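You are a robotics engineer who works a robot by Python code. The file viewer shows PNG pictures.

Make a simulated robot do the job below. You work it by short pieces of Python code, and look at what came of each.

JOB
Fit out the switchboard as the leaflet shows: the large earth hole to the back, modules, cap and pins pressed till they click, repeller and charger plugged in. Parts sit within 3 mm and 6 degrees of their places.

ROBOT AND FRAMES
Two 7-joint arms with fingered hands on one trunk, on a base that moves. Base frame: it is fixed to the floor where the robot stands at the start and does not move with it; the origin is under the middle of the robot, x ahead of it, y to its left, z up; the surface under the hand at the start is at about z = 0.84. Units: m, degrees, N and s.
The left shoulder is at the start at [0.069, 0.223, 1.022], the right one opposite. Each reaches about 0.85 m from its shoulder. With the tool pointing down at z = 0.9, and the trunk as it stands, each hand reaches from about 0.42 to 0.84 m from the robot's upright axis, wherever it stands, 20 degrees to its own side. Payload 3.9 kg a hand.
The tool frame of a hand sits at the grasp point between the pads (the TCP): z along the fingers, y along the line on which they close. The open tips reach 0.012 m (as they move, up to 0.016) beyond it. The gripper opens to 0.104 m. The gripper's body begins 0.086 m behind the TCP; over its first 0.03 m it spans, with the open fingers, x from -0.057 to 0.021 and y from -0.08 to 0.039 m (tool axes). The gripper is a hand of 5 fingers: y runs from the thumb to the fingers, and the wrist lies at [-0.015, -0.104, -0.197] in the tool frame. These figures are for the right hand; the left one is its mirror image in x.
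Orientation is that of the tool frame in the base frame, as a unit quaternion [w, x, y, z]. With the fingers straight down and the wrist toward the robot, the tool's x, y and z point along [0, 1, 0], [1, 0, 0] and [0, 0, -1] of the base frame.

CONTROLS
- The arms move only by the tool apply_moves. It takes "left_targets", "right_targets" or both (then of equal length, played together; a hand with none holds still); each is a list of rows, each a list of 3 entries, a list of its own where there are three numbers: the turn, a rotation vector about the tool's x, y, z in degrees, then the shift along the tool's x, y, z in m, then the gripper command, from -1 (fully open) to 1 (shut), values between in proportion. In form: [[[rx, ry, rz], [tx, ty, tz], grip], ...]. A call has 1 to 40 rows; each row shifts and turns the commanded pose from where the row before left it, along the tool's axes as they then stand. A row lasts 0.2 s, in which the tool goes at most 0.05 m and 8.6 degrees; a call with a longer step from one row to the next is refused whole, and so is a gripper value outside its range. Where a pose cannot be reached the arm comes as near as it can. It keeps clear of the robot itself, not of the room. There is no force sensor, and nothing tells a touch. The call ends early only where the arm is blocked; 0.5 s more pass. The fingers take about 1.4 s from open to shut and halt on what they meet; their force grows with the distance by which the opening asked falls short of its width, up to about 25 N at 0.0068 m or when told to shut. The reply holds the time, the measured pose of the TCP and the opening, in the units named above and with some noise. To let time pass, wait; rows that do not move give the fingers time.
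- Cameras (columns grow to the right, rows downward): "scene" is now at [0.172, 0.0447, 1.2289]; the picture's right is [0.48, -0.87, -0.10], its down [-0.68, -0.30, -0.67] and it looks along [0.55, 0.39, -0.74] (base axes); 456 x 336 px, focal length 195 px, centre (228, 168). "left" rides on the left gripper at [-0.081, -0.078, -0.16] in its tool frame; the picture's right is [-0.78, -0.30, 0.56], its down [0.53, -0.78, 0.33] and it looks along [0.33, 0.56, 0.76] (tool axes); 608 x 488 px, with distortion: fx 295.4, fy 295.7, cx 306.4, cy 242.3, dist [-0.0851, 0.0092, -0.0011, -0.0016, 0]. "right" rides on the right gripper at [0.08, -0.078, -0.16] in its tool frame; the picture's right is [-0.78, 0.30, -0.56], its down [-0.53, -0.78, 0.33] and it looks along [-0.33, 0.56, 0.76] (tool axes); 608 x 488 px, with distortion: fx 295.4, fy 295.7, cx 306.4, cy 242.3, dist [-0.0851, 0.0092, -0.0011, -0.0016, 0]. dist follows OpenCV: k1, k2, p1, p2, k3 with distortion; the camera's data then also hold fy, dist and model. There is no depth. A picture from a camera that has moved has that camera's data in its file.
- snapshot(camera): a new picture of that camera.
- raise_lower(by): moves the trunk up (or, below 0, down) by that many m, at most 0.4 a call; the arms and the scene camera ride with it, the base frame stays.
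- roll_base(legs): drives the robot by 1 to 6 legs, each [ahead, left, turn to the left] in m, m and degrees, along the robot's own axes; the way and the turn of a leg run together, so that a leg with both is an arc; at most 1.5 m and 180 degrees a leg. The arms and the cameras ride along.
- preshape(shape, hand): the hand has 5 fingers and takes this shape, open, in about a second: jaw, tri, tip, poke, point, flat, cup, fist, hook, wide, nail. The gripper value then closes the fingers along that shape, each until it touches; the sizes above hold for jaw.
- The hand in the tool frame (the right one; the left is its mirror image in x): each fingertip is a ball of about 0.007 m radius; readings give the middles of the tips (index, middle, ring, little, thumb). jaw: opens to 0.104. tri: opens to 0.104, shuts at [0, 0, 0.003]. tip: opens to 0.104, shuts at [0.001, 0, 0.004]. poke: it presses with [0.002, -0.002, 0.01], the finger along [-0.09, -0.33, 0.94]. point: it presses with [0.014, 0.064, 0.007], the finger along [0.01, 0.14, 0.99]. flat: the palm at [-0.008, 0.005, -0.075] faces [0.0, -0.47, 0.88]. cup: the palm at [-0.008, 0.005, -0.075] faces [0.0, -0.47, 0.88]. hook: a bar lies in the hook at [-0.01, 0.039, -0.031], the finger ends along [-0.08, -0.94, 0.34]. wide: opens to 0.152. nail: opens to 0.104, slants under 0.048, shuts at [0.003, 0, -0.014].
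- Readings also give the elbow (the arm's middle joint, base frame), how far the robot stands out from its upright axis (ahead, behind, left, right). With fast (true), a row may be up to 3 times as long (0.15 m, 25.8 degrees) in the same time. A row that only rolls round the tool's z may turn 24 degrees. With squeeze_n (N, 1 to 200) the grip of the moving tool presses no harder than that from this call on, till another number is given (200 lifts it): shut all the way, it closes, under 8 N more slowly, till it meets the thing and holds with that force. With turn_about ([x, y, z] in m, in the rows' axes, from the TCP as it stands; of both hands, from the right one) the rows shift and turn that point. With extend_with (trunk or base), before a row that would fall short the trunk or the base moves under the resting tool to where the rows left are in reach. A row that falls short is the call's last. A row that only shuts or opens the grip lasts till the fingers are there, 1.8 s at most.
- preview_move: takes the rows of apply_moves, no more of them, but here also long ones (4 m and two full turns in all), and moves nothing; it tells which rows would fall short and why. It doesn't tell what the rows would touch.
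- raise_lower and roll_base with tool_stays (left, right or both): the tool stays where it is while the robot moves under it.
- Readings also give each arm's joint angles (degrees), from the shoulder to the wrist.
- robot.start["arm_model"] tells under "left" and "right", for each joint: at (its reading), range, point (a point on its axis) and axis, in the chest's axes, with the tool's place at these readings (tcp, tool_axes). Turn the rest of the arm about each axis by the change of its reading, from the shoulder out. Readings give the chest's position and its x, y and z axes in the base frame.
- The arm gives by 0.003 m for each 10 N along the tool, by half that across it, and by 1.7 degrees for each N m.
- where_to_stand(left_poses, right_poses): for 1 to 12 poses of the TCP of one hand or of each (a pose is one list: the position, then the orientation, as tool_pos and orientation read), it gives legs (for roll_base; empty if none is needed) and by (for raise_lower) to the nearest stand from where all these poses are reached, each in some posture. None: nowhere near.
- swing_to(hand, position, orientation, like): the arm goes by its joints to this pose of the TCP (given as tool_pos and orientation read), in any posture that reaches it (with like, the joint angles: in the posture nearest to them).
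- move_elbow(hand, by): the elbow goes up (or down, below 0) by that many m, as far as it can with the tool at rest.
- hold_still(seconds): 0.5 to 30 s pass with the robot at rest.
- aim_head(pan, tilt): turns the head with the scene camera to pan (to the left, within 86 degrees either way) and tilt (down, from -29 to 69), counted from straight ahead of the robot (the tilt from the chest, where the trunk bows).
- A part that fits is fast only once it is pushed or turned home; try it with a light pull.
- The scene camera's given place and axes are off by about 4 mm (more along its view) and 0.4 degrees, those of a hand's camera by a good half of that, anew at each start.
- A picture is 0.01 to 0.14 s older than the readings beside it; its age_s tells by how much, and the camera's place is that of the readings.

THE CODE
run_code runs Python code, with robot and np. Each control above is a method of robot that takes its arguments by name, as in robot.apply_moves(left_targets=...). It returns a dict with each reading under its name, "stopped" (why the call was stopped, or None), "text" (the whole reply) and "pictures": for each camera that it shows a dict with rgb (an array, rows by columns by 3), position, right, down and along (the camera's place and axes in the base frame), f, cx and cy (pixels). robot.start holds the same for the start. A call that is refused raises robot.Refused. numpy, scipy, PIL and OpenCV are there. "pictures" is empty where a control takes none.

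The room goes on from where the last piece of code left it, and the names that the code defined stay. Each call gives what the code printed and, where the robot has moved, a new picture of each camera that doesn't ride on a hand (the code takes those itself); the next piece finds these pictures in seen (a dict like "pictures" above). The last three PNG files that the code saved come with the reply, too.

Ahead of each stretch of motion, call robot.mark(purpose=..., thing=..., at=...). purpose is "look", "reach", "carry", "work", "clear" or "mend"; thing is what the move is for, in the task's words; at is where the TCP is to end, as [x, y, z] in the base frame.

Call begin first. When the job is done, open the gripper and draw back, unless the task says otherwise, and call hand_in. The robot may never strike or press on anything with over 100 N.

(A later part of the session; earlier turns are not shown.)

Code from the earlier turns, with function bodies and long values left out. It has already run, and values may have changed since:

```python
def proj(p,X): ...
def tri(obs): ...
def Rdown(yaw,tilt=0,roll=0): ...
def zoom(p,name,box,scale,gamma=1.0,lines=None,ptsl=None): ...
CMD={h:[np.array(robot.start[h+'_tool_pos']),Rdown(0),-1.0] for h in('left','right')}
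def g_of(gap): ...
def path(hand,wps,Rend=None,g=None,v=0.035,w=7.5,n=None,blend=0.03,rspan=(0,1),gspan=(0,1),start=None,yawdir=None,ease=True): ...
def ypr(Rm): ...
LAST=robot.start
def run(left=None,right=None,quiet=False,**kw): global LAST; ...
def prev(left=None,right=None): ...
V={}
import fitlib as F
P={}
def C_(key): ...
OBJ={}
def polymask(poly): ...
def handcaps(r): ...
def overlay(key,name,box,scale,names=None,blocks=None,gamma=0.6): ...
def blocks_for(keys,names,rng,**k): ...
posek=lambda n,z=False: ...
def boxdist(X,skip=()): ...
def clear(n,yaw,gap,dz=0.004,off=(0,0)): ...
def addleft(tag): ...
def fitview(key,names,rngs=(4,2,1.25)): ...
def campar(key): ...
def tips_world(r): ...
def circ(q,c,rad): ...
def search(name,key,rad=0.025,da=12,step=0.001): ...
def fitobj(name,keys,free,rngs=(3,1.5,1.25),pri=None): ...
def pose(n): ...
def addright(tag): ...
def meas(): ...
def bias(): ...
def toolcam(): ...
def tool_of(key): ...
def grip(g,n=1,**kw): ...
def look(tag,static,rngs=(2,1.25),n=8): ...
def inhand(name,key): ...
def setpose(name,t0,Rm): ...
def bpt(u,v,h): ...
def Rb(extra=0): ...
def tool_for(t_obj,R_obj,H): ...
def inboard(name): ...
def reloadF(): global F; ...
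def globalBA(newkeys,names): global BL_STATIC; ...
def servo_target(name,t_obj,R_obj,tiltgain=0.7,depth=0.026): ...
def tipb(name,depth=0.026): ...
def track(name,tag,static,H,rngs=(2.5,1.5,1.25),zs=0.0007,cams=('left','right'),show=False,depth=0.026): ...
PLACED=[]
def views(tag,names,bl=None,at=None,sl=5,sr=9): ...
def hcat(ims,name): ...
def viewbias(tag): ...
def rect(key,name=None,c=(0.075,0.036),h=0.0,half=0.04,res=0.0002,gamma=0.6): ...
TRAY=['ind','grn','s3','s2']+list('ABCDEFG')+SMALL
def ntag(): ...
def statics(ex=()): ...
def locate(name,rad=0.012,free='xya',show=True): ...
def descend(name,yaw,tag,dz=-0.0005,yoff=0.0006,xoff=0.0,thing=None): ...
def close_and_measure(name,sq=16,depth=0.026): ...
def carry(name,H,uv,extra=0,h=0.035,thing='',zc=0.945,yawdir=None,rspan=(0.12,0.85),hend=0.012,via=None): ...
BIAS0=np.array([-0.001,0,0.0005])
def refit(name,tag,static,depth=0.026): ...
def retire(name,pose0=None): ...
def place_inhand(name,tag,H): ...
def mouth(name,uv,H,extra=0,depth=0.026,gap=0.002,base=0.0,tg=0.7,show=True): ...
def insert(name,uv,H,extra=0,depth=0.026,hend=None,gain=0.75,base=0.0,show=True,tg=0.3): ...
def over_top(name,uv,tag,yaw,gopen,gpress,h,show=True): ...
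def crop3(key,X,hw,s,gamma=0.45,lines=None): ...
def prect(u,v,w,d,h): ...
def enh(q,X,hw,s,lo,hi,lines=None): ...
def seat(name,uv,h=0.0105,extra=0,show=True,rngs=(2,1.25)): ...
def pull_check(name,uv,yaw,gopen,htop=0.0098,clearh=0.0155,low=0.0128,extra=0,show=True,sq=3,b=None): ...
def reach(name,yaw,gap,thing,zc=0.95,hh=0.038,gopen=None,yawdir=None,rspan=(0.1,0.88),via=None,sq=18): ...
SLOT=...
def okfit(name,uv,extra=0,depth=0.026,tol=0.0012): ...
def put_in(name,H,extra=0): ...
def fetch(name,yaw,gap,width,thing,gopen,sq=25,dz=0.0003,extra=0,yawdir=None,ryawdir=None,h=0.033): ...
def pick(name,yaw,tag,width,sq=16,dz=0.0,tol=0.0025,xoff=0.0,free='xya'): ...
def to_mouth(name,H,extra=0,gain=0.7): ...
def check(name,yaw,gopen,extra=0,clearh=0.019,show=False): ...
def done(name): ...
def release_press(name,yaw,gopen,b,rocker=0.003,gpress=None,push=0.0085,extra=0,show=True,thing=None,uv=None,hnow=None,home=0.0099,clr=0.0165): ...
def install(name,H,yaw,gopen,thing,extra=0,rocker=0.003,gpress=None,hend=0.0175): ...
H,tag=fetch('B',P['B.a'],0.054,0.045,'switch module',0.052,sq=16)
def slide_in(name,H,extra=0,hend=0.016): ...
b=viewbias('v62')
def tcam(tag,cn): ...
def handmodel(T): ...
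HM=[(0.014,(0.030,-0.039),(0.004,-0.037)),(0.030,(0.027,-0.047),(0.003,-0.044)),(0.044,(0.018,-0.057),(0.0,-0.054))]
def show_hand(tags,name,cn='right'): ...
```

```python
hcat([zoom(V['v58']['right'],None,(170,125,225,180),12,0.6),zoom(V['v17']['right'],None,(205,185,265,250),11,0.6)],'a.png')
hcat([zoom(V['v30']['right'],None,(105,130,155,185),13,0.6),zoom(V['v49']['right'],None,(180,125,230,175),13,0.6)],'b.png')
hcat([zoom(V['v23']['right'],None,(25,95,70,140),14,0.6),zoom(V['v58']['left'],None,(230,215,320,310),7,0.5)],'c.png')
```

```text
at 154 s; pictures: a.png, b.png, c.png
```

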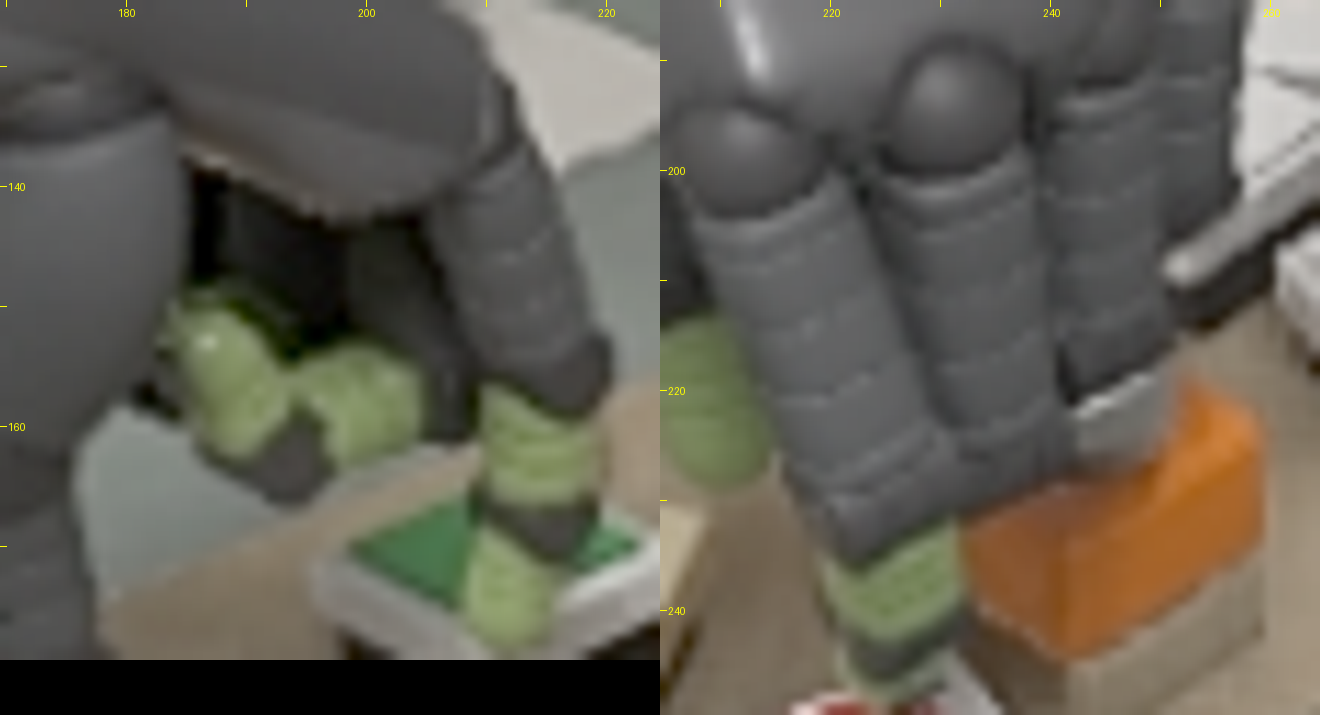

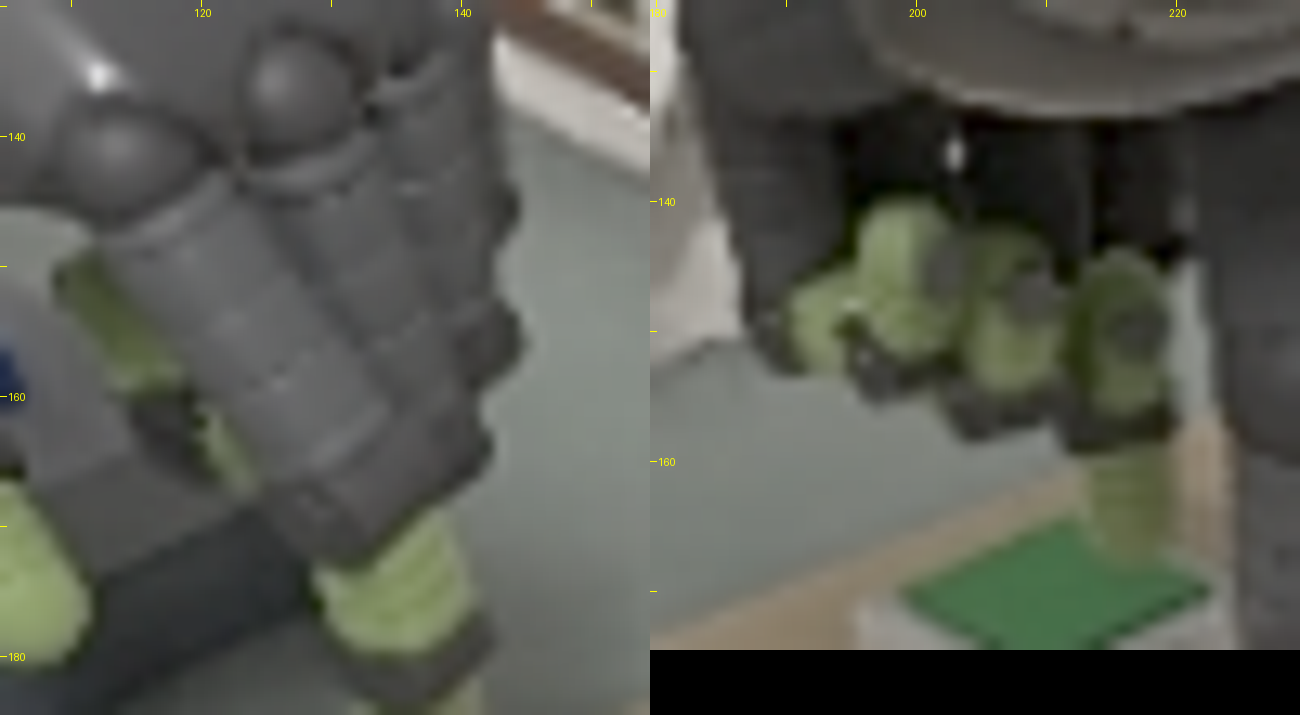

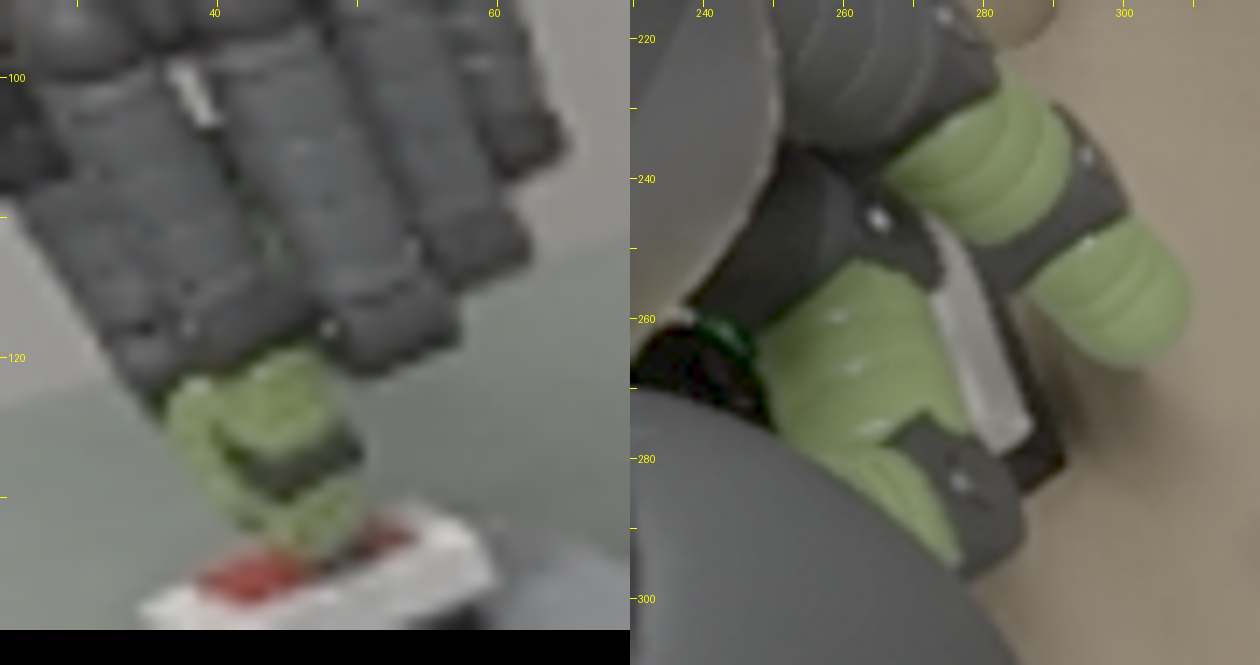

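```python
T=lambda t,cn='right':tcam(t,cn)
ob={'midPIP':[(T('v58'),(206,157)),(T('v17'),(235.5,223)),(T('v30'),(136.5,162)),(T('v23'),(52,116)),(T('v58','left'),(260,251))],
'midDIP':[(T('v58'),(192.5,162)),(T('v30'),(117.5,160)),(T('v49'),(215,155)),(T('v58','left'),(273,285))],
'ringPIP':[(T('v17'),(245.5,214.5)),(T('v30'),(139.5,154.5)),(T('v23'),(57.5,110.5))],
'litPIP':[(T('v17'),(252.5,202)),(T('v30'),(140,144)),(T('v23'),(61,103)),(T('v49'),(190,150))],
'ringDIP':[(T('v49'),(206,154)),(T('v58'),(187,159))],
'idxMCP':[(T('v17'),(212,198.5)),(T('v30'),(114,141.5))],'midMCP':[(T('v17'),(231,194)),(T('v30'),(127.5,136.5))],
'idxPIP':[(T('v58'),(214.5,155)),(T('v30'),(131.5,168)),(T('v58','left'),(272,229))],'idxDIP':[(T('v58'),(213.5,167)),(T('v30'),(136,179)),(T('v58','left'),(289,246))]}
for k,o in ob.items():print(k,*tri(o))
```

```text
midPIP [ 0.0124  0.0337 -0.0308] [array([-1.2, -1.8]), array([-0.5,  1.8]), array([-1. ,  1.9]), array([-0.2,  0.4]), array([-4.9,  0.8])]
midDIP [ 0.007   0.0033 -0.0317] [array([-0.4, -0.4]), array([1.3, 1.1]), array([ 1.3, -0.8]), array([-1.5,  2.7])]
ringPIP [ 0.0306  0.0289 -0.0377] [array([-0.2, -0.3]), array([0.3, 0.4]), array([-0. , -0.2])]
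litPIP [ 0.0496  0.0145 -0.0442] [array([-0.2, -1.6]), array([-0. ,  1.2]), array([0.3, 0.5]), array([-0.6, -0.8])]
ringDIP [ 0.0238  0.0054 -0.032 ] [array([0.6, 1.3]), array([ 0.2, -1.4])]
idxMCP [-0.0127  0.0326 -0.0806] [array([-0. , -0.1]), array([0.1, 0. ])]
midMCP [ 0.0098  0.0368 -0.0808] [array([0.4, 0.4]), array([-0.4, -0.3])]
idxPIP [-0.0047  0.0412 -0.0333] [array([-0.3,  1. ]), array([-0.3,  0.1]), array([-2.7, -1.8])]
idxDIP [-0.0008  0.0389 -0.01  ] [array([-0.3,  0.4]), array([-0.2,  0.2]), array([-1.3, -1.1])]
at 154 s; pictures: none, as the robot has not moved
```

```python
def handspheres(gap,closed=False):
    ix=np.array([0,gap/2+0.007,0.004]);th=np.array([0,-gap/2-0.0078,0.003]);segs=[]
    dip=ix+[-0.001,0.006,-0.015];pip=np.array([-0.004,0.45*ix[1]+0.027,-0.033])
    segs+=[(ix,dip,0.007,'idx'),(dip,pip,0.008,'idx'),(pip,np.array([-0.0127,0.033,-0.08]),0.009,'idx')]
    for nm,tip,d_,p_,m_ in(('mid',(0.009,-0.0035,-0.047),(0.009,0.006,-0.031),(0.011,0.035,-0.029),(0.01,0.036,-0.081)),('ring',(0.025,-0.007,-0.055),(0.026,0.004,-0.037),(0.031,0.029,-0.0375),(0.03,0.032,-0.085)),('lit',(0.035,-0.008,-0.062),(0.04,0,-0.046),(0.049,0.016,-0.045),(0.048,0.022,-0.088))):
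        segs+=[(np.array(tip),np.array(d_),0.0075,nm),(np.array(d_),np.array(p_),0.0085,nm),(np.array(p_),np.array(m_),0.009,nm)]
    a=th+[0,-0.010,-0.014];b=np.array([0,0.5*th[1]-0.037,-0.046])
    segs+=[(th,a,0.0085,'th'),(a,b,0.0105,'th'),(b,np.array([0.002,-0.04,-0.085]),0.015,'th')]
    return [(a*(1-t)+b*t,r,n) for a,b,r,n in segs for t in np.linspace(0,1,5)]
def handclear(tp,Rt,gap,skip=(),top=3):
    S_=handspheres(gap);X=tp+np.array([s[0] for s in S_])@Rt.T;rad=np.array([s[1] for s in S_]);res={}
    for n,k in OBJ.items():
        if n in skip:continue
        t0,Rm=F.frame(P,n,k);x=(X-t0)@Rm
        for ty,m,c,h,use in F.model(k,P):
            q=abs(x-c)-h
            if ty=='c':q=np.c_[np.linalg.norm((x-c)[:,:2],axis=1)-h[0],q[:,2]]
            dd=np.linalg.norm(np.maximum(q,0),axis=1)+np.minimum(q.max(1),0)-rad;j=dd.argmin()
            if n not in res or dd[j]*1e3<res[n][0]:res[n]=(round(float(dd[j]*1e3),1),n,S_[j][2])
    return sorted(res.values())[:top]
def pickclear(n,yaw,gap,skip=(),tilt=0,roll=0,dz=0):
    return handclear(F.frame(P,n,OBJ[n])[0]+[0,0,dz],Rdown(yaw,tilt,roll),gap,skip=(n,)+tuple(skip))
for n,y,g,sk in [('F',0,.052,()),('F',-180,.052,()),('F',-90,.03,()),('F',90,.03,()),('F',-90,.03,('E','D')),('F',90,.03,('E','D')),('D',-90,.03,()),('D',90,.03,()),('E',0,.052,('D',)),('E',-90,.03,('D',)),('E',90,.03,('D',)),('E',90,.03,('D','F')),('E',-90,.03,('D','F'))]:
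    print(n,round(P[n+'.a']+y),g,sk,pickclear(n,P[n+'.a']+y,g,sk))
for ro in(-20,-10,10,20):print('roll',ro,pickclear('F',P['F.a'],.052,roll=ro),pickclear('E',P['E.a'],.052,('D',),roll=ro))
for ti in(-20,-10,10,20):print('tilt',ti,pickclear('F',P['F.a'],.052,tilt=ti),pickclear('E',P['E.a'],.052,('D',),tilt=ti))
```

```text
F -11 0.052 () [(-2.1, 'chg', 'ring'), (10.7, 'rep', 'th'), (11.5, 'E', 'th')]
F -191 0.052 () [(8.6, 'chg', 'th'), (12.7, 'E', 'idx'), (18.6, 'D', 'idx')]
F -101 0.03 () [(-0.5, 'E', 'th'), (13.8, 'chg', 'th'), (34.7, 'cap', 'th')]
F 79 0.03 () [(4.8, 'E', 'idx'), (15.9, 'chg', 'idx'), (30.6, 'rep', 'lit')]
F -101 0.03 ('E', 'D') [(13.8, 'chg', 'th'), (34.7, 'cap', 'th'), (41.2, 'rep', 'idx')]
F 79 0.03 ('E', 'D') [(15.9, 'chg', 'idx'), (30.6, 'rep', 'lit'), (41.1, 'cap', 'idx')]
D -71 0.03 () [(-1.6, 'rep', 'idx'), (27.0, 'E', 'ring'), (28.7, 'F', 'ring')]
D 109 0.03 () [(-3.4, 'rep', 'th'), (25.7, 'E', 'th'), (27.3, 'F', 'th')]
E 16 0.052 ('D',) [(-2.5, 'chg', 'idx'), (10.1, 'cap', 'idx'), (20.4, 'rep', 'th')]
E -74 0.03 ('D',) [(0.1, 'F', 'idx'), (4.3, 'chg', 'lit'), (29.2, 'cap', 'th')]
E 106 0.03 ('D',) [(-2.9, 'F', 'th'), (29.1, 'chg', 'th'), (30.5, 'cap', 'idx')]
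E 106 0.03 ('D', 'F') [(29.1, 'chg', 'th'), (30.5, 'cap', 'idx'), (36.5, 'rep', 'lit')]
E -74 0.03 ('D', 'F') [(4.3, 'chg', 'lit'), (29.2, 'cap', 'th'), (49.1, 'pin4', 'th')]
roll -20 [(-9.3, 'chg', 'ring'), (10.8, 'E', 'th'), (11.5, 'D', 'th')] [(5.7, 'chg', 'idx'), (11.2, 'cap', 'idx'), (21.6, 'F', 'th')]
roll -10 [(-7.5, 'chg', 'ring'), (11.4, 'E', 'th'), (12.7, 'rep', 'th')] [(2.7, 'chg', 'idx'), (10.6, 'cap', 'idx'), (22.0, 'F', 'th')]
roll 10 [(3.3, 'chg', 'ring'), (9.1, 'rep', 'th'), (10.9, 'E', 'th')] [(-5.7, 'chg', 'idx'), (9.6, 'cap', 'idx'), (17.0, 'rep', 'th')]
roll 20 [(7.1, 'rep', 'th'), (7.8, 'chg', 'ring'), (10.4, 'E', 'th')] [(-6.2, 'chg', 'idx'), (9.2, 'cap', 'idx'), (13.0, 'rep', 'th')]
tilt -20 [(-1.1, 'rep', 'th'), (9.1, 'D', 'th'), (9.2, 'chg', 'mid')] [(6.9, 'chg', 'idx'), (11.7, 'rep', 'th'), (17.6, 'cap', 'idx')]
tilt -10 [(2.5, 'chg', 'mid'), (5.5, 'rep', 'th'), (11.5, 'E', 'th')] [(3.5, 'chg', 'idx'), (13.2, 'cap', 'idx'), (17.2, 'rep', 'th')]
tilt 10 [(-8.8, 'chg', 'ring'), (11.7, 'E', 'th'), (15.0, 'rep', 'th')] [(-3.5, 'chg', 'idx'), (9.0, 'cap', 'idx'), (22.5, 'F', 'th')]
tilt 20 [(-15.4, 'chg', 'ring'), (13.3, 'E', 'th'), (19.6, 'rep', 'th')] [(-5.1, 'chg', 'idx'), (7.1, 'cap', 'idx'), (23.0, 'F', 'th')]
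at 154 s; pictures: none, as the robot has not moved
```

```python
def pickclear(n,yaw,gap,skip=(),tilt=0,roll=0,dz=0,xoff=0,top=3):
    Rg=Rdown(yaw,tilt,roll);return handclear(F.frame(P,n,OBJ[n])[0]+[0,0,dz]+Rdown(yaw)[:,0]*xoff,Rg,gap,skip=(n,)+tuple(skip),top=top)
for ro in(12,16,20,24):print('F',ro,[pickclear('F',P['F.a'],.052,roll=ro,xoff=x,top=2) for x in(0,-0.002)])
for ro in(0,8,14):print('E',ro,[pickclear('E',P['E.a']-90,.031,('F',),roll=ro,xoff=x,top=2) for x in(0,-0.003)])
print('D',pickclear('D',P['D.a'],.054,('E','F')))
for n,y,g in(('grn',0,.054),('grn',180,.054),('s2',0,.054),('s2',180,.054),('s3',0,.054),('s3',180,.054)):print(n,P[n+'.a']+y,pickclear(n,P[n+'.a']+y,g,list('DEF')))
for ro in(0,18):print('slot',ro,handclear(bpt(*SLOT['F'],0.0175),Rdown(20,0,ro),0.052,skip=('F',)))
c=F.frame(P,'F','sw')[0];pl=path('left',[CMD['left'][0]+[0,0,0.06],c+[0,0,0.07],c],Rdown(P['F.a'],0,18));s=list(pl[-1]);pl+=path('left',[c+[0,0,0.07],bpt(*SLOT['F'],0.07),bpt(*SLOT['F'],0.017)],Rdown(20,0,18),start=s);print(len(pl));prev(pl);
```

```text
F 12 [[(4.3, 'chg', 'ring'), (8.8, 'rep', 'th')], [(4.7, 'chg', 'ring'), (8.1, 'rep', 'th')]]
F 16 [[(6.1, 'chg', 'ring'), (8.0, 'rep', 'th')], [(6.5, 'chg', 'ring'), (7.5, 'rep', 'th')]]
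F 20 [[(7.1, 'rep', 'th'), (7.8, 'chg', 'ring')], [(6.6, 'rep', 'th'), (8.2, 'chg', 'ring')]]
F 24 [[(6.2, 'rep', 'th'), (9.3, 'chg', 'ring')], [(5.6, 'rep', 'th'), (10.0, 'chg', 'ring')]]
E 0 [[(4.3, 'chg', 'lit'), (27.6, 'D', 'th')], [(4.3, 'chg', 'lit'), (24.6, 'D', 'th')]]
E 8 [[(10.8, 'chg', 'lit'), (27.8, 'D', 'th')], [(11.4, 'chg', 'lit'), (24.8, 'D', 'th')]]
E 14 [[(16.1, 'chg', 'lit'), (26.7, 'D', 'th')], [(17.2, 'chg', 'lit'), (24.0, 'D', 'th')]]
D [(10.2, 's2', 'th'), (17.2, 'rep', 'th'), (49.8, 's3', 'th')]
grn -77.5790298413853 [(32.6, 'pin3', 'ring'), (35.9, 'pin2', 'ring'), (40.2, 'pin1', 'th')]
grn 102.4209701586147 [(36.2, 'pin3', 'th'), (42.2, 'pin1', 'idx'), (45.4, 'pin4', 'th')]
s2 -47.53079108679408 [(5.8, 's3', 'th'), (17.5, 'rep', 'mid'), (133.5, 'grn', 'lit')]
s2 132.46920891320593 [(8.6, 's3', 'idx'), (16.0, 'rep', 'th'), (152.5, 'chg', 'th')]
s3 206.53598161549945 [(32.9, 's2', 'ring'), (68.6, 'rep', 'lit'), (81.6, 'grn', 'th')]
s3 386.53598161549945 [(42.9, 's2', 'th'), (92.0, 'grn', 'idx'), (100.6, 'rep', 'idx')]
slot 0 [(6.0, 'board', 'th'), (9.8, 'reg', 'th'), (9.9, 'B', 'th')]
slot 18 [(6.1, 'board', 'th'), (9.2, 'B', 'th'), (10.5, 'reg', 'th')]
36
every row is in reach
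left fingertips at the last pose, as now bent (base frame): [[0.464, 0.391, 0.894], [0.439, 0.372, 0.948], [0.432, 0.384, 0.961], [0.428, 0.392, 0.969], [0.412, 0.372, 0.894]]
at 154 s; pictures: scene
```

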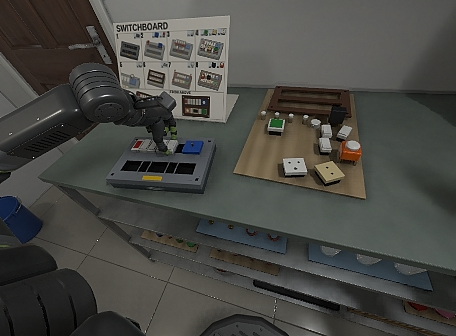

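```python
ROLL=0;BALL=np.array([0,-0.0006,0.0036])
def reach(name,yaw,gap,thing,zc=0.95,hh=0.038,gopen=None,yawdir=None,rspan=(0.1,0.88),via=None,sq=18):
    c=F.frame(P,name,OBJ[name])[0];Rg=Rdown(yaw,0,ROLL);p0,R0_,g0=CMD['left']
    robot.mark(purpose='reach',thing=thing,at=c.tolist());c=c-[0,0,0.0036]-Rg@BALL
    s=[p0,R0_,g0];pl=[]
    if gopen is not None:s=[p0+[0,0,0.004],R0_,g_of(gopen)];pl=[tuple(s)]
    pl+=path('left',[[p0[0],p0[1],zc]]+(via or [])+[[c[0],c[1],max(zc,c[2]+hh+0.025)],c+[0,0,hh]],Rg,g=g_of(gap),rspan=rspan,gspan=(0.15,0.6),start=s,blend=0.04,v=0.04,yawdir=yawdir)
    return run(pl+[pl[-1]],squeeze_n=sq)
def descend(name,yaw,tag,dz=0.0,xoff=0.0,thing=None):
    c=F.frame(P,name,OBJ[name])[0];Rg=Rdown(yaw,0,ROLL);tg=c+[0,0,dz-0.0036]-Rg@BALL+Rdown(yaw)[:,0]*xoff;b=viewbias(tag);b[:2]*=0.7;b[2]=0.7*b[2]
    if thing:robot.mark(purpose='reach',thing=thing,at=tg.tolist())
    h=CMD['left'][0][2]-(tg-b)[2];pl=path('left',[tg-b+[0,0,h*0.65],tg-b],Rg,v=0.016,blend=0.01,rspan=(0,0.5));return run(pl+[pl[-1]])
def pick(name,yaw,tag,width,sq=16,dz=0.0,tol=0.0025,xoff=0.0,free='xya'):
    descend(name,yaw,tag,dz=dz,xoff=xoff);tag=locate(name,show=False,free=free)
    tp,Rt=tool_of(tag+'left');t0=F.frame(P,name,OBJ[name])[0];e=Rdown(yaw).T@(t0+[0,0,dz-0.0036]-tp-Rt@BALL);print('  part from pinch',np.round(e*1e3,1))
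    if abs(e[0]+xoff)>tol or abs(e[1])>0.003 or abs(e[2])>0.0025:
        views(tag,[name],None,name);raise RuntimeError('off')
    retire(name);H,tag,bl=close_and_measure(name,sq);T=LAST['left_fingertips']
    if not(width+0.005<T[0][1]-T[4][1]<width+0.015):
        views(tag,[name],bl,name);raise RuntimeError('gap')
    return H
def carry(name,H,uv,extra=0,h=0.035,thing='',zc=0.945,yawdir=None,rspan=(0.12,0.85),hend=0.017,via=None):
    tp,Rt=tool_for(bpt(uv[0],uv[1],h),Rb(extra),H);Rt=Rdown(ypr(Rt)[0],0,ROLL)
    tp=bpt(uv[0],uv[1],h)-Rt@H[0]
    robot.mark(purpose='carry',thing=thing,at=(tp-[0,0,h-hend]).tolist())
    p0=CMD['left'][0];tp=tp-BIAS0
    pl=path('left',[[p0[0],p0[1],zc]]+(via or [])+[[tp[0],tp[1],max(zc,tp[2]+0.025)],tp],Rt,rspan=rspan,blend=0.035,v=0.038,yawdir=yawdir)
    if name in TRAY:TRAY.remove(name)
    return run(pl+[pl[-1]])
BIAS0=np.array([-0.0003,-0.0003,0.0012])
ROLL=18
r=reach('F',P['F.a'],0.052,'switch module',gopen=0.052,zc=0.955);tag=locate('F');print(pickclear('F',P['F.a'],.052,roll=18))
zoom(V[tag]['right'],'r.png',(200,110,330,250),7,0.7);
```

```text
left t 158.9 pos [0.6806, -0.0009, 0.9104] err mm [ 1.8 -2.1 -0.8] ypr [-11.18  -0.06  17.83] gap 0.0518 q [120.0, 2.6, -104.8, 62.0, 73.4, -72.8, 46.6]
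v66 tool by view [ 0.6795 -0.0007  0.9106] [-11.21  -0.07  17.9 ] minus reading mm [-1.1  0.2  0.2]
  F [  0.6782   0.0026   0.8734 -10.7234   0.       0.    ] moved [-0.2  0.2  0.4] ({'x': 0.07, 'y': 0.07, 'a': 0.33}, 187, 0.16) tips in part [[2.1, 35.0, 33.1], [1.4, -31.5, 33.8]]
[(7.1, 'chg', 'ring'), (7.4, 'rep', 'th'), (10.6, 'E', 'th')]
at 159 s; pictures: scene, v_v66.png, r.png
```

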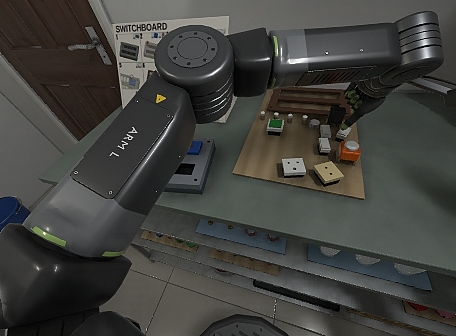

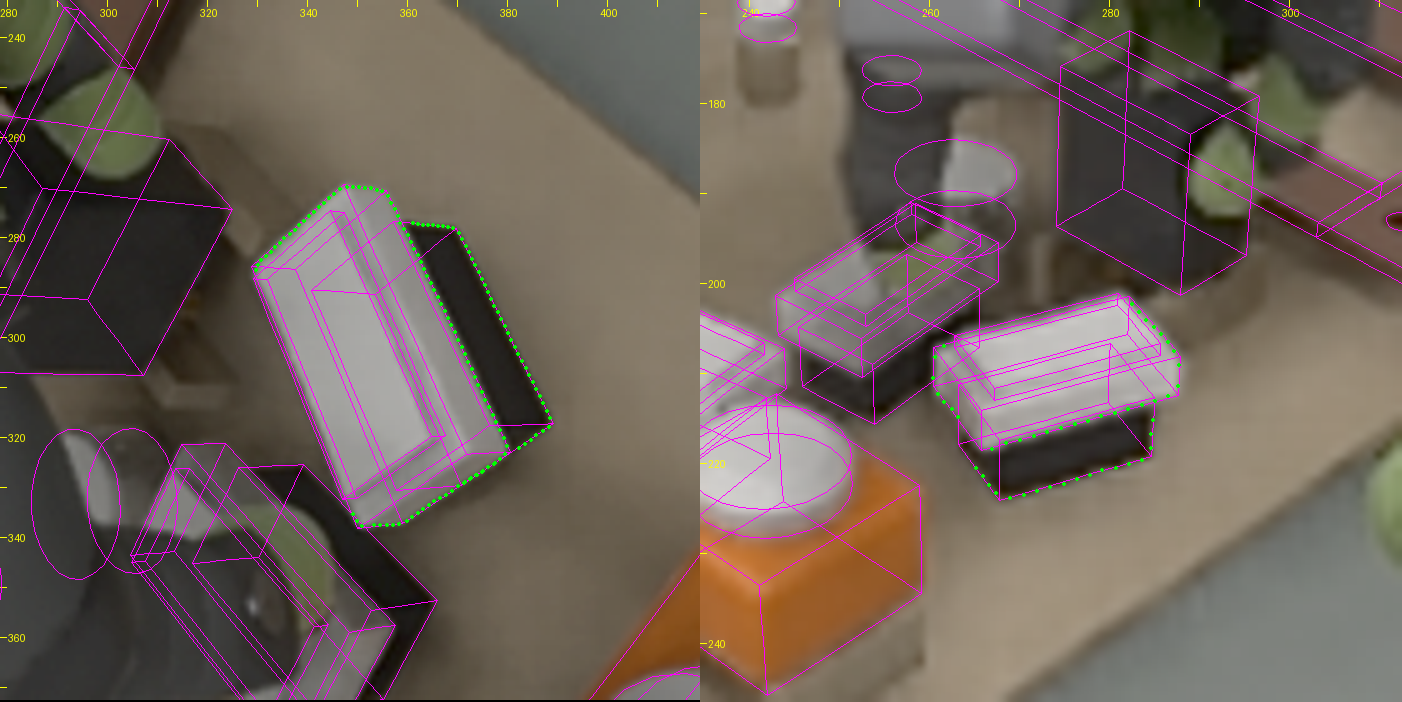

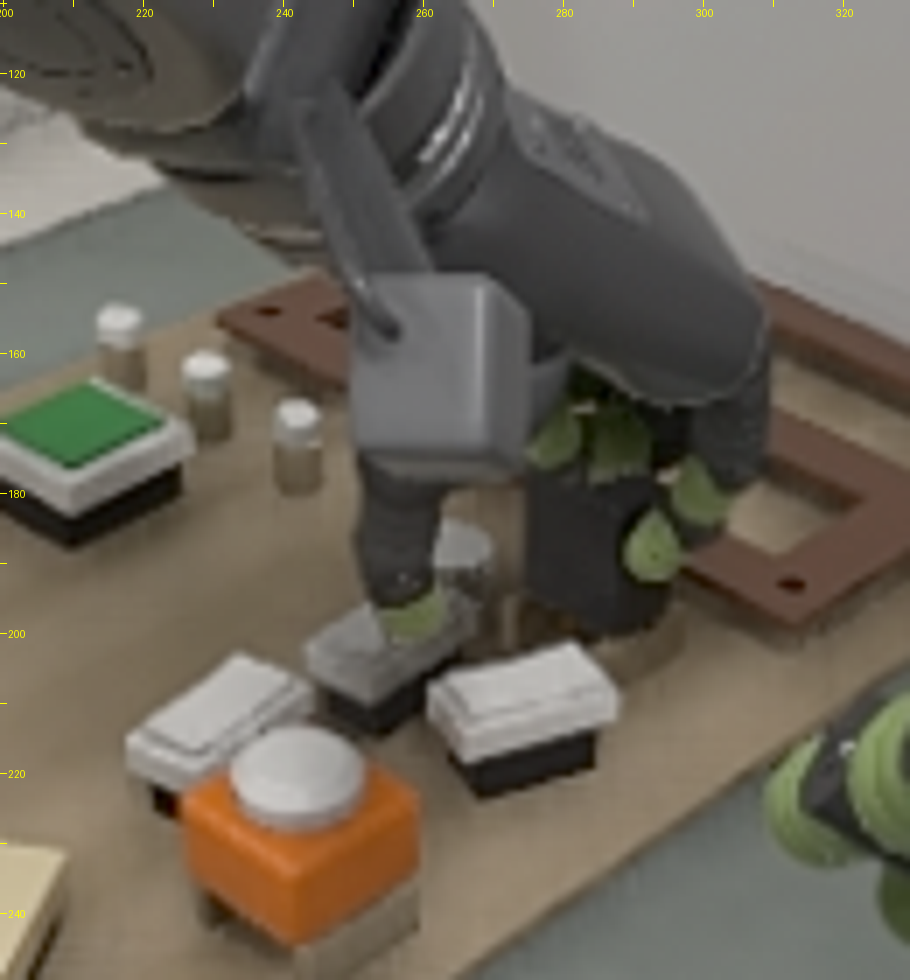

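```python
def release_press(name,yaw,gopen,b,rocker=0.003,gpress=None,push=0.0085,extra=0,show=True,thing=None,uv=None,hnow=None,home=0.0099,clr=0.0165):
    uv=SLOT[name] if uv is None else uv
    hnow=inboard(name)[0][2] if hnow is None else hnow;p,Rt,g=CMD['left'];Rn=Rdown(yaw);c=bpt(uv[0],uv[1],0)+Rn[:,1]*0.0008-b
    if thing:robot.mark(purpose='work',thing=thing,at=bpt(*uv,home+rocker+0.0115).tolist())
    free=np.r_[p[:2],max(p[2],meas()[0][2]-b[2]-0.001)];hov=c+[0,0,hnow+rocker+clr];gp=1.0 if gpress is None else g_of(gpress)
    pl=[]
    if free[2]-p[2]>0.004:pl.append((free,Rt,g))
    pl+=[(free,Rt,g_of(gopen)),(free,Rt,g_of(gopen))]
    pl+=path('left',[hov],Rn,start=[free,Rt,g_of(gopen)],v=0.012,ease=False)+[(hov,Rn,gp)]
    end=c+[0,0,home+rocker+0.0115-push];D=hov[2]-end[2];n=int(np.ceil(D/0.0045))
    pl+=[(hov-[0,0,dz],Rn,gp) for dz in list(np.linspace(0,D-0.001,n+1)[1:])+[D-0.0004,D]]
    r=run(pl,squeeze_n=18);print('  tips',r['left_fingertips'][0],r['left_fingertips'][4])
    return seat(name,uv,h=home+0.0003,extra=extra,show=show)
H=pick('F',P['F.a'],tag,0.045)
carry('F',H,SLOT['F'],thing='switch module',h=0.033,zc=0.955);tag=ntag();H=track('F',tag,['board']+PLACED,H,show=True)
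```

```text
left t 159.9 pos [0.6769, 0.001, 0.8748] err mm [-1.1 -1.6  1.2] ypr [-10.74   0.15  18.04] gap 0.0518 q [118.5, 3.2, -108.0, 65.2, 71.8, -70.6, 51.1]
v67 tool by view [0.6763 0.0019 0.874 ] [-10.71  -0.    17.97] minus reading mm [-0.6  0.9 -0.8]
  F [  0.6782   0.0027   0.8734 -10.5686   0.       0.    ] moved [0.  0.1 0.2] ({'x': 0.09, 'y': 0.07, 'a': 0.33}, 165, 0.15) tips in part [[0.0, 31.4, -3.6], [-0.2, -35.1, -2.8]]
  part from pinch [-0.   2.3  0.8]
left t 161.3 pos [0.6765, 0.002, 0.8755] err mm [-1.5 -0.6  1.9] ypr [-10.74   0.15  18.04] gap 0.0377 q [118.6, 3.2, -107.9, 65.2, 71.9, -70.6, 51.1]
  tips [-0.0008, 0.0261, 0.0043] [-0.0006, -0.0278, 0.0039]
v68 tool by view [0.676  0.0016 0.8745] [-10.7    0.07  17.92] minus reading mm [-0.5 -0.4 -1. ]
  inhand [ 0.4 -0.2  1.3] rel yaw -1.16 ({'x': 0.13, 'y': 0.07, 'a': 0.35}, 104, 0.2)
left t 165.9 pos [0.4386, 0.3809, 0.9136] err mm [-3.3 -0.2  1.3] ypr [20.98  0.24 17.99] gap 0.0373 q [142.5, 73.0, -116.0, 128.7, 66.1, -96.6, 64.7]
v69 tool by view [0.4388 0.3807 0.9149] [20.87  0.07 17.83] minus reading mm [ 0.2 -0.2  1.3]
  F top [37.09 34.02 34.28] ang [ 1.48 -0.17 -0.72] tip [37.41 33.94  8.28] inhand [0.  0.4 1.2] fit ({'x': 0.24, 'y': 0.48, 'z': 0.5, 'a': 0.62, 'ru': 0.62, 'rv': 0.94}, 80, 0.2)
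at 166 s; pictures: scene, v_v69.png
```

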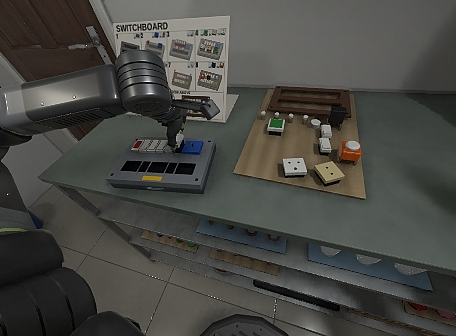

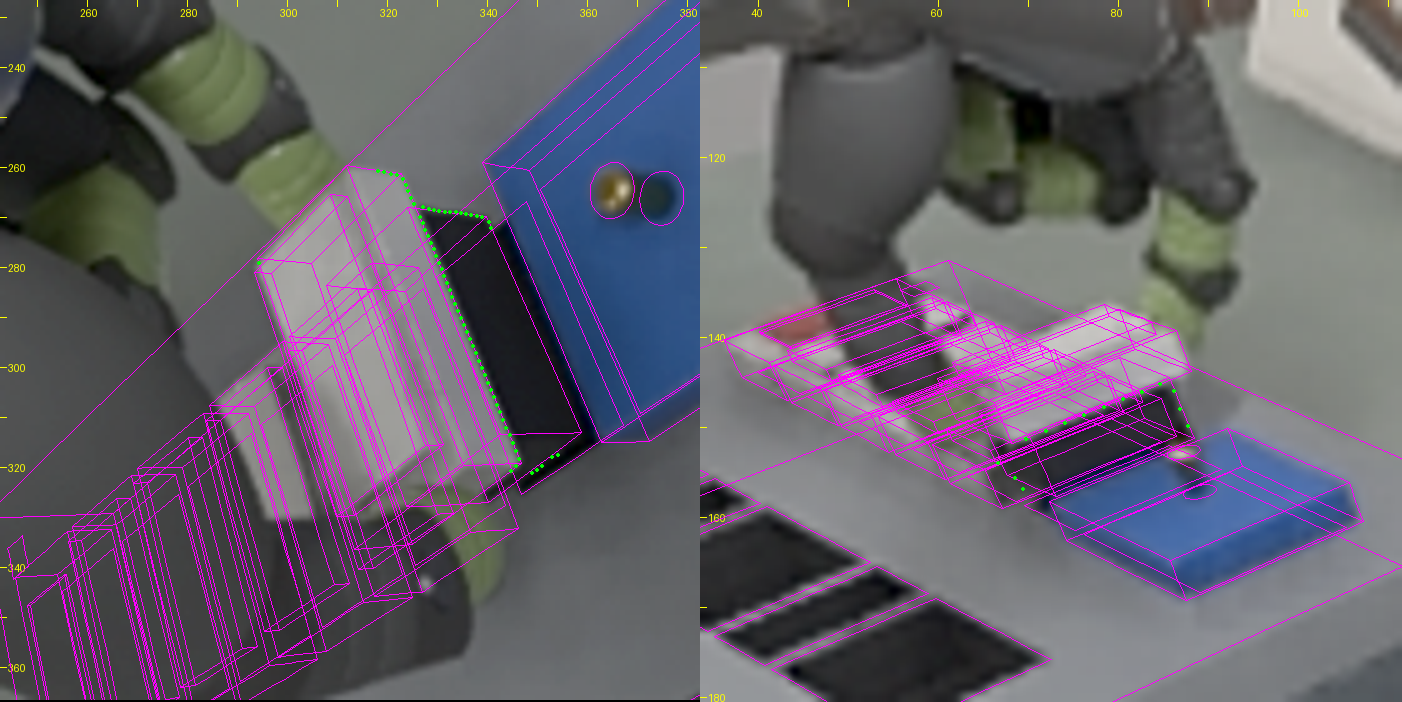

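```python
def cleanview(tag,name,uv=None,pw=0.0216,pd=0.0368,base=0.0,hw=50,s=7):
    c=F.frame(P,name,OBJ[name])[0]-[0,0,0.01];uv=SLOT[name] if uv is None else uv
    ls=[(w,(255,0,255)) for w in F.wire(P,name,OBJ[name])]+[(prect(*uv,pw,pd,base),(0,255,255))]
    hcat([crop3(tag+'left',c,hw,s,0.5),crop3(tag+'left',c,hw,s,0.5,ls)],'a.png')
cleanview(tag,'F')
```

```text
at 166 s; pictures: a.png
```

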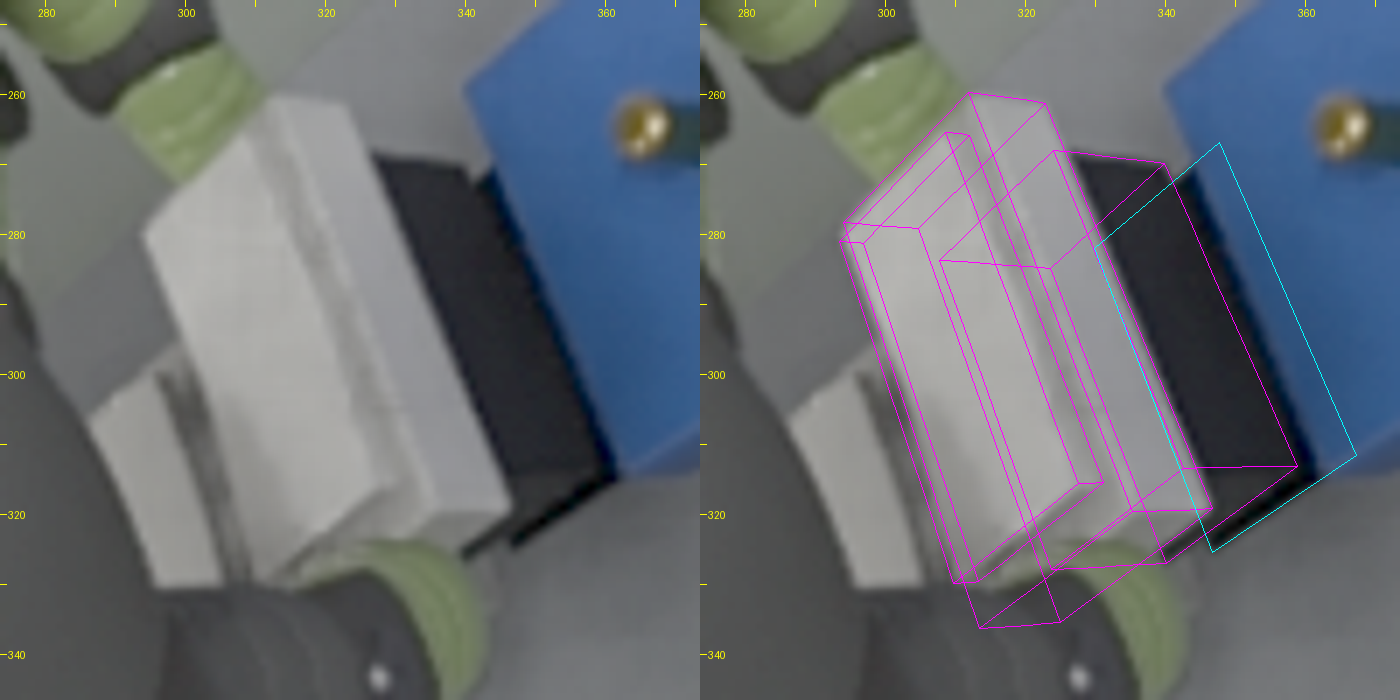

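```python
tag=install('F',H,P['board.a'],0.052,'switch module')
```

```text
left t 166.6 pos [0.4413, 0.3821, 0.9064] err mm [-1.9  0.8  0.3] ypr [19.77 -0.13 18.23] gap 0.0373 q [141.3, 73.2, -116.5, 128.7, 64.6, -95.3, 64.0]
v70 tool by view [0.4422 0.3808 0.9075] [19.76 -0.17 18.39] minus reading mm [ 0.9 -1.3  1.1]
  F top [38.03 37.32 26.77] ang [ 0.35  0.09 -0.32] tip [38.18 37.36  0.77] inhand [0.1 0.4 1.4] fit ({'x': 0.19, 'y': 0.49, 'z': 0.51, 'a': 0.62, 'ru': 0.65, 'rv': 1.18}, 69, 0.1)
left t 167.4 pos [0.4408, 0.3824, 0.9065] err mm [-1.4  1.   0. ] ypr [19.06  0.06 18.33] gap 0.0373 q [141.4, 73.5, -116.5, 128.9, 64.7, -95.0, 63.4]
v71 tool by view [0.4417 0.3812 0.9073] [19.13 -0.04 18.19] minus reading mm [ 0.9 -1.2  0.8]
  F top [37.36 37.02 26.44] ang [-0.15 -0.15 -0.91] tip [37.77 36.95  0.44] inhand [0.2 0.5 1.6] fit ({'x': 0.18, 'y': 0.48, 'z': 0.5, 'a': 0.59, 'ru': 0.61, 'rv': 1.06}, 72, 0.13)
left t 168.5 pos [0.4415, 0.38, 0.9003] err mm [-0.4 -1.3  2.8] ypr [19.19 -0.13 18.3 ] gap 0.0369 q [140.2, 73.8, -116.8, 129.4, 63.3, -94.4, 64.2]
v72 tool by view [0.4413 0.3806 0.9003] [19.11 -0.24 18.28] minus reading mm [-0.2  0.6  0. ]
  F top [35.27 36.78 19.47] ang [ 0.71 -0.13 -1.49] tip [35.95 36.72 -6.52] inhand [2.5 0.8 2.3] fit ({'x': 0.48, 'y': 0.75, 'z': 0.69, 'a': 0.91, 'ru': 0.94, 'rv': 1.16}, 49, 0.15)
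left t 174.9 pos [0.443, 0.3797, 0.9053] err mm [ 0.7 -2.2 10.8] ypr [19.63 -0.23 -0.12] gap 0.0002 q [139.9, 85.5, -111.6, 128.1, 69.4, -82.9, 61.9]
  tips [-0.0022, 0.0038, 0.0041] [0.0018, -0.0052, 0.0033]
v73 tool by view [0.4422 0.3789 0.9056] [19.82 -0.26 -0.11] minus reading mm [-0.8 -0.8  0.3]
  seat F [37.11 36.66  9.14] [ 0.05 -0.    0.  ] ({'x': 0.24, 'y': 0.67, 'z': 0.87, 'a': 0.99}, 36, 0.11) TCP over board 26.1
left t 179.2 pos [0.4408, 0.3807, 0.8954] err mm [-0.8 -1.   0.5] ypr [19.79  0.2   0.28] gap 0.0423 q [138.1, 86.3, -111.3, 128.7, 68.3, -82.5, 62.0]
  tips [-0.0001, 0.0265, 0.0042] [0.0004, -0.0287, 0.0037]
v74 tool by view [0.4412 0.3824 0.8943] [19.86  0.14  0.08] minus reading mm [ 0.4  1.7 -1.1]
  seat F [36.54 37.02  8.37] [-0.29 -0.    0.  ] ({'x': 0.27, 'y': 0.88, 'z': 0.81, 'a': 1.5}, 25, 0.24) TCP over board 14.9
at 179 s; pictures: scene, v_v74.png
```

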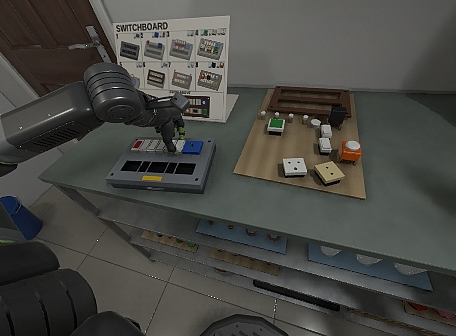

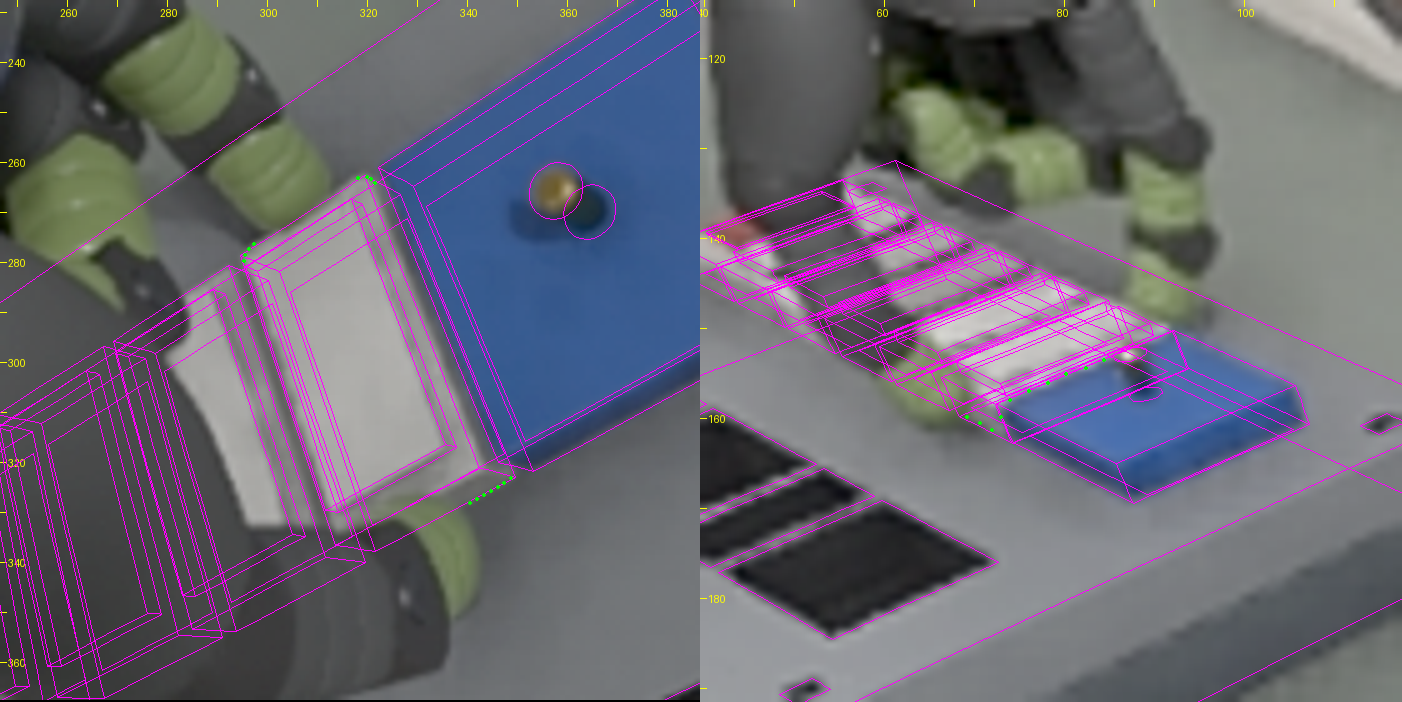

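```python
setpose('F',bpt(*SLOT['F'],0.0099),Rb())
SLOT['E']=(-0.0375,-0.036);SLOT['D']=(0.0375,-0.036);ROLL=8
c=F.frame(P,'E','sw')[0];pl=path('left',[CMD['left'][0]+[0,0,0.06],c+[0,0,0.07],c],Rdown(P['E.a']-90,0,8),v=0.05,w=8.5);s=list(pl[-1]);pl+=path('left',[c+[0,0,0.07],bpt(*SLOT['E'],0.07),bpt(*SLOT['E'],0.012)],Rdown(-70,0,8),start=s,v=0.05);r=prev(pl)
assert 'every row is in reach' in r['text']
H,tag=fetch('E',P['E.a']-90,0.032,0.023,'switch module',0.052,sq=16)
```

```text
every row is in reach
left fingertips at the last pose, as now bent (base frame): [[0.357, 0.402, 0.887], [0.347, 0.432, 0.944], [0.359, 0.44, 0.953], [0.37, 0.445, 0.961], [0.338, 0.455, 0.888]]
left t 183.7 pos [0.668, 0.0418, 0.9119] err mm [ 1.7 -3.1  0.6] ypr [-74.01  -0.33   8.06] gap 0.0339 q [112.8, 19.8, -94.1, 58.9, 115.9, -60.8, -41.4]
v75 tool by view [0.6676 0.0424 0.9111] [-74.05  -0.03   7.84] minus reading mm [-0.4  0.6 -0.8]
  E [ 0.6668  0.0456  0.8734 15.6768  0.      0.    ] moved [ 0.2  0.  -0. ] ({'x': 0.19, 'y': 0.08, 'a': 0.35}, 134, 0.19) tips in part [[26.4, 0.6, 33.3], [-20.2, 0.2, 34.6]]
  clear [(np.float64(33.8), 'D'), (np.float64(29.3), 'D')]
left t 185.3 pos [0.6646, 0.0472, 0.8737] err mm [-1.   0.6 -0.1] ypr [-74.    -0.21   8.08] gap 0.0339 q [109.2, 21.6, -94.3, 62.0, 113.5, -57.4, -41.2]
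v76 tool by view [0.6652 0.0468 0.8741] [-73.99  -0.15   7.91] minus reading mm [ 0.6 -0.4  0.4]
  E [ 0.6668  0.0456  0.8734 15.8441  0.      0.    ] moved [0.  0.  0.2] ({'x': 0.09, 'y': 0.14, 'a': 0.59}, 112, 0.14) tips in part [[21.6, -0.5, -3.6], [-25.0, -0.9, -2.5]]
  part from pinch [0.7 2.1 0.5]
left t 186.9 pos [0.6645, 0.0471, 0.8736] err mm [-1.1  0.5 -0.2] ypr [-74.    -0.21   8.08] gap 0.0219 q [109.2, 21.6, -94.3, 62.0, 113.5, -57.4, -41.2]
  tips [-0.0025, 0.016, 0.0038] [0.0006, -0.0165, 0.0021]
v77 tool by view [0.6651 0.047  0.8739] [-73.99  -0.15   7.89] minus reading mm [ 0.6 -0.1  0.3]
  inhand [0.7 0.7 0.6] rel yaw 85.49 ({'x': 0.1, 'y': 0.18, 'a': 0.68}, 91, 0.39)
left t 191.4 pos [0.3486, 0.4249, 0.9112] err mm [ 1.5 -3.2 -0.5] ypr [-65.47  -0.06   7.85] gap 0.0214 q [130.1, 104.2, -94.7, 113.7, 118.7, -85.1, -53.4]
v78 tool by view [0.3479 0.4265 0.9122] [-65.45  -0.09   7.76] minus reading mm [-0.7  1.6  1. ]
  E top [-36.   -35.33  32.75] ang [ 3.66 -0.75  0.13] tip [-36.06 -35.67   6.75] inhand [0.9 0.7 0.1] fit ({'x': 0.23, 'y': 0.21, 'z': 0.33, 'a': 0.81, 'ru': 0.61, 'rv': 1.05}, 80, 0.23)
at 191 s; pictures: scene, v_v78.png
```

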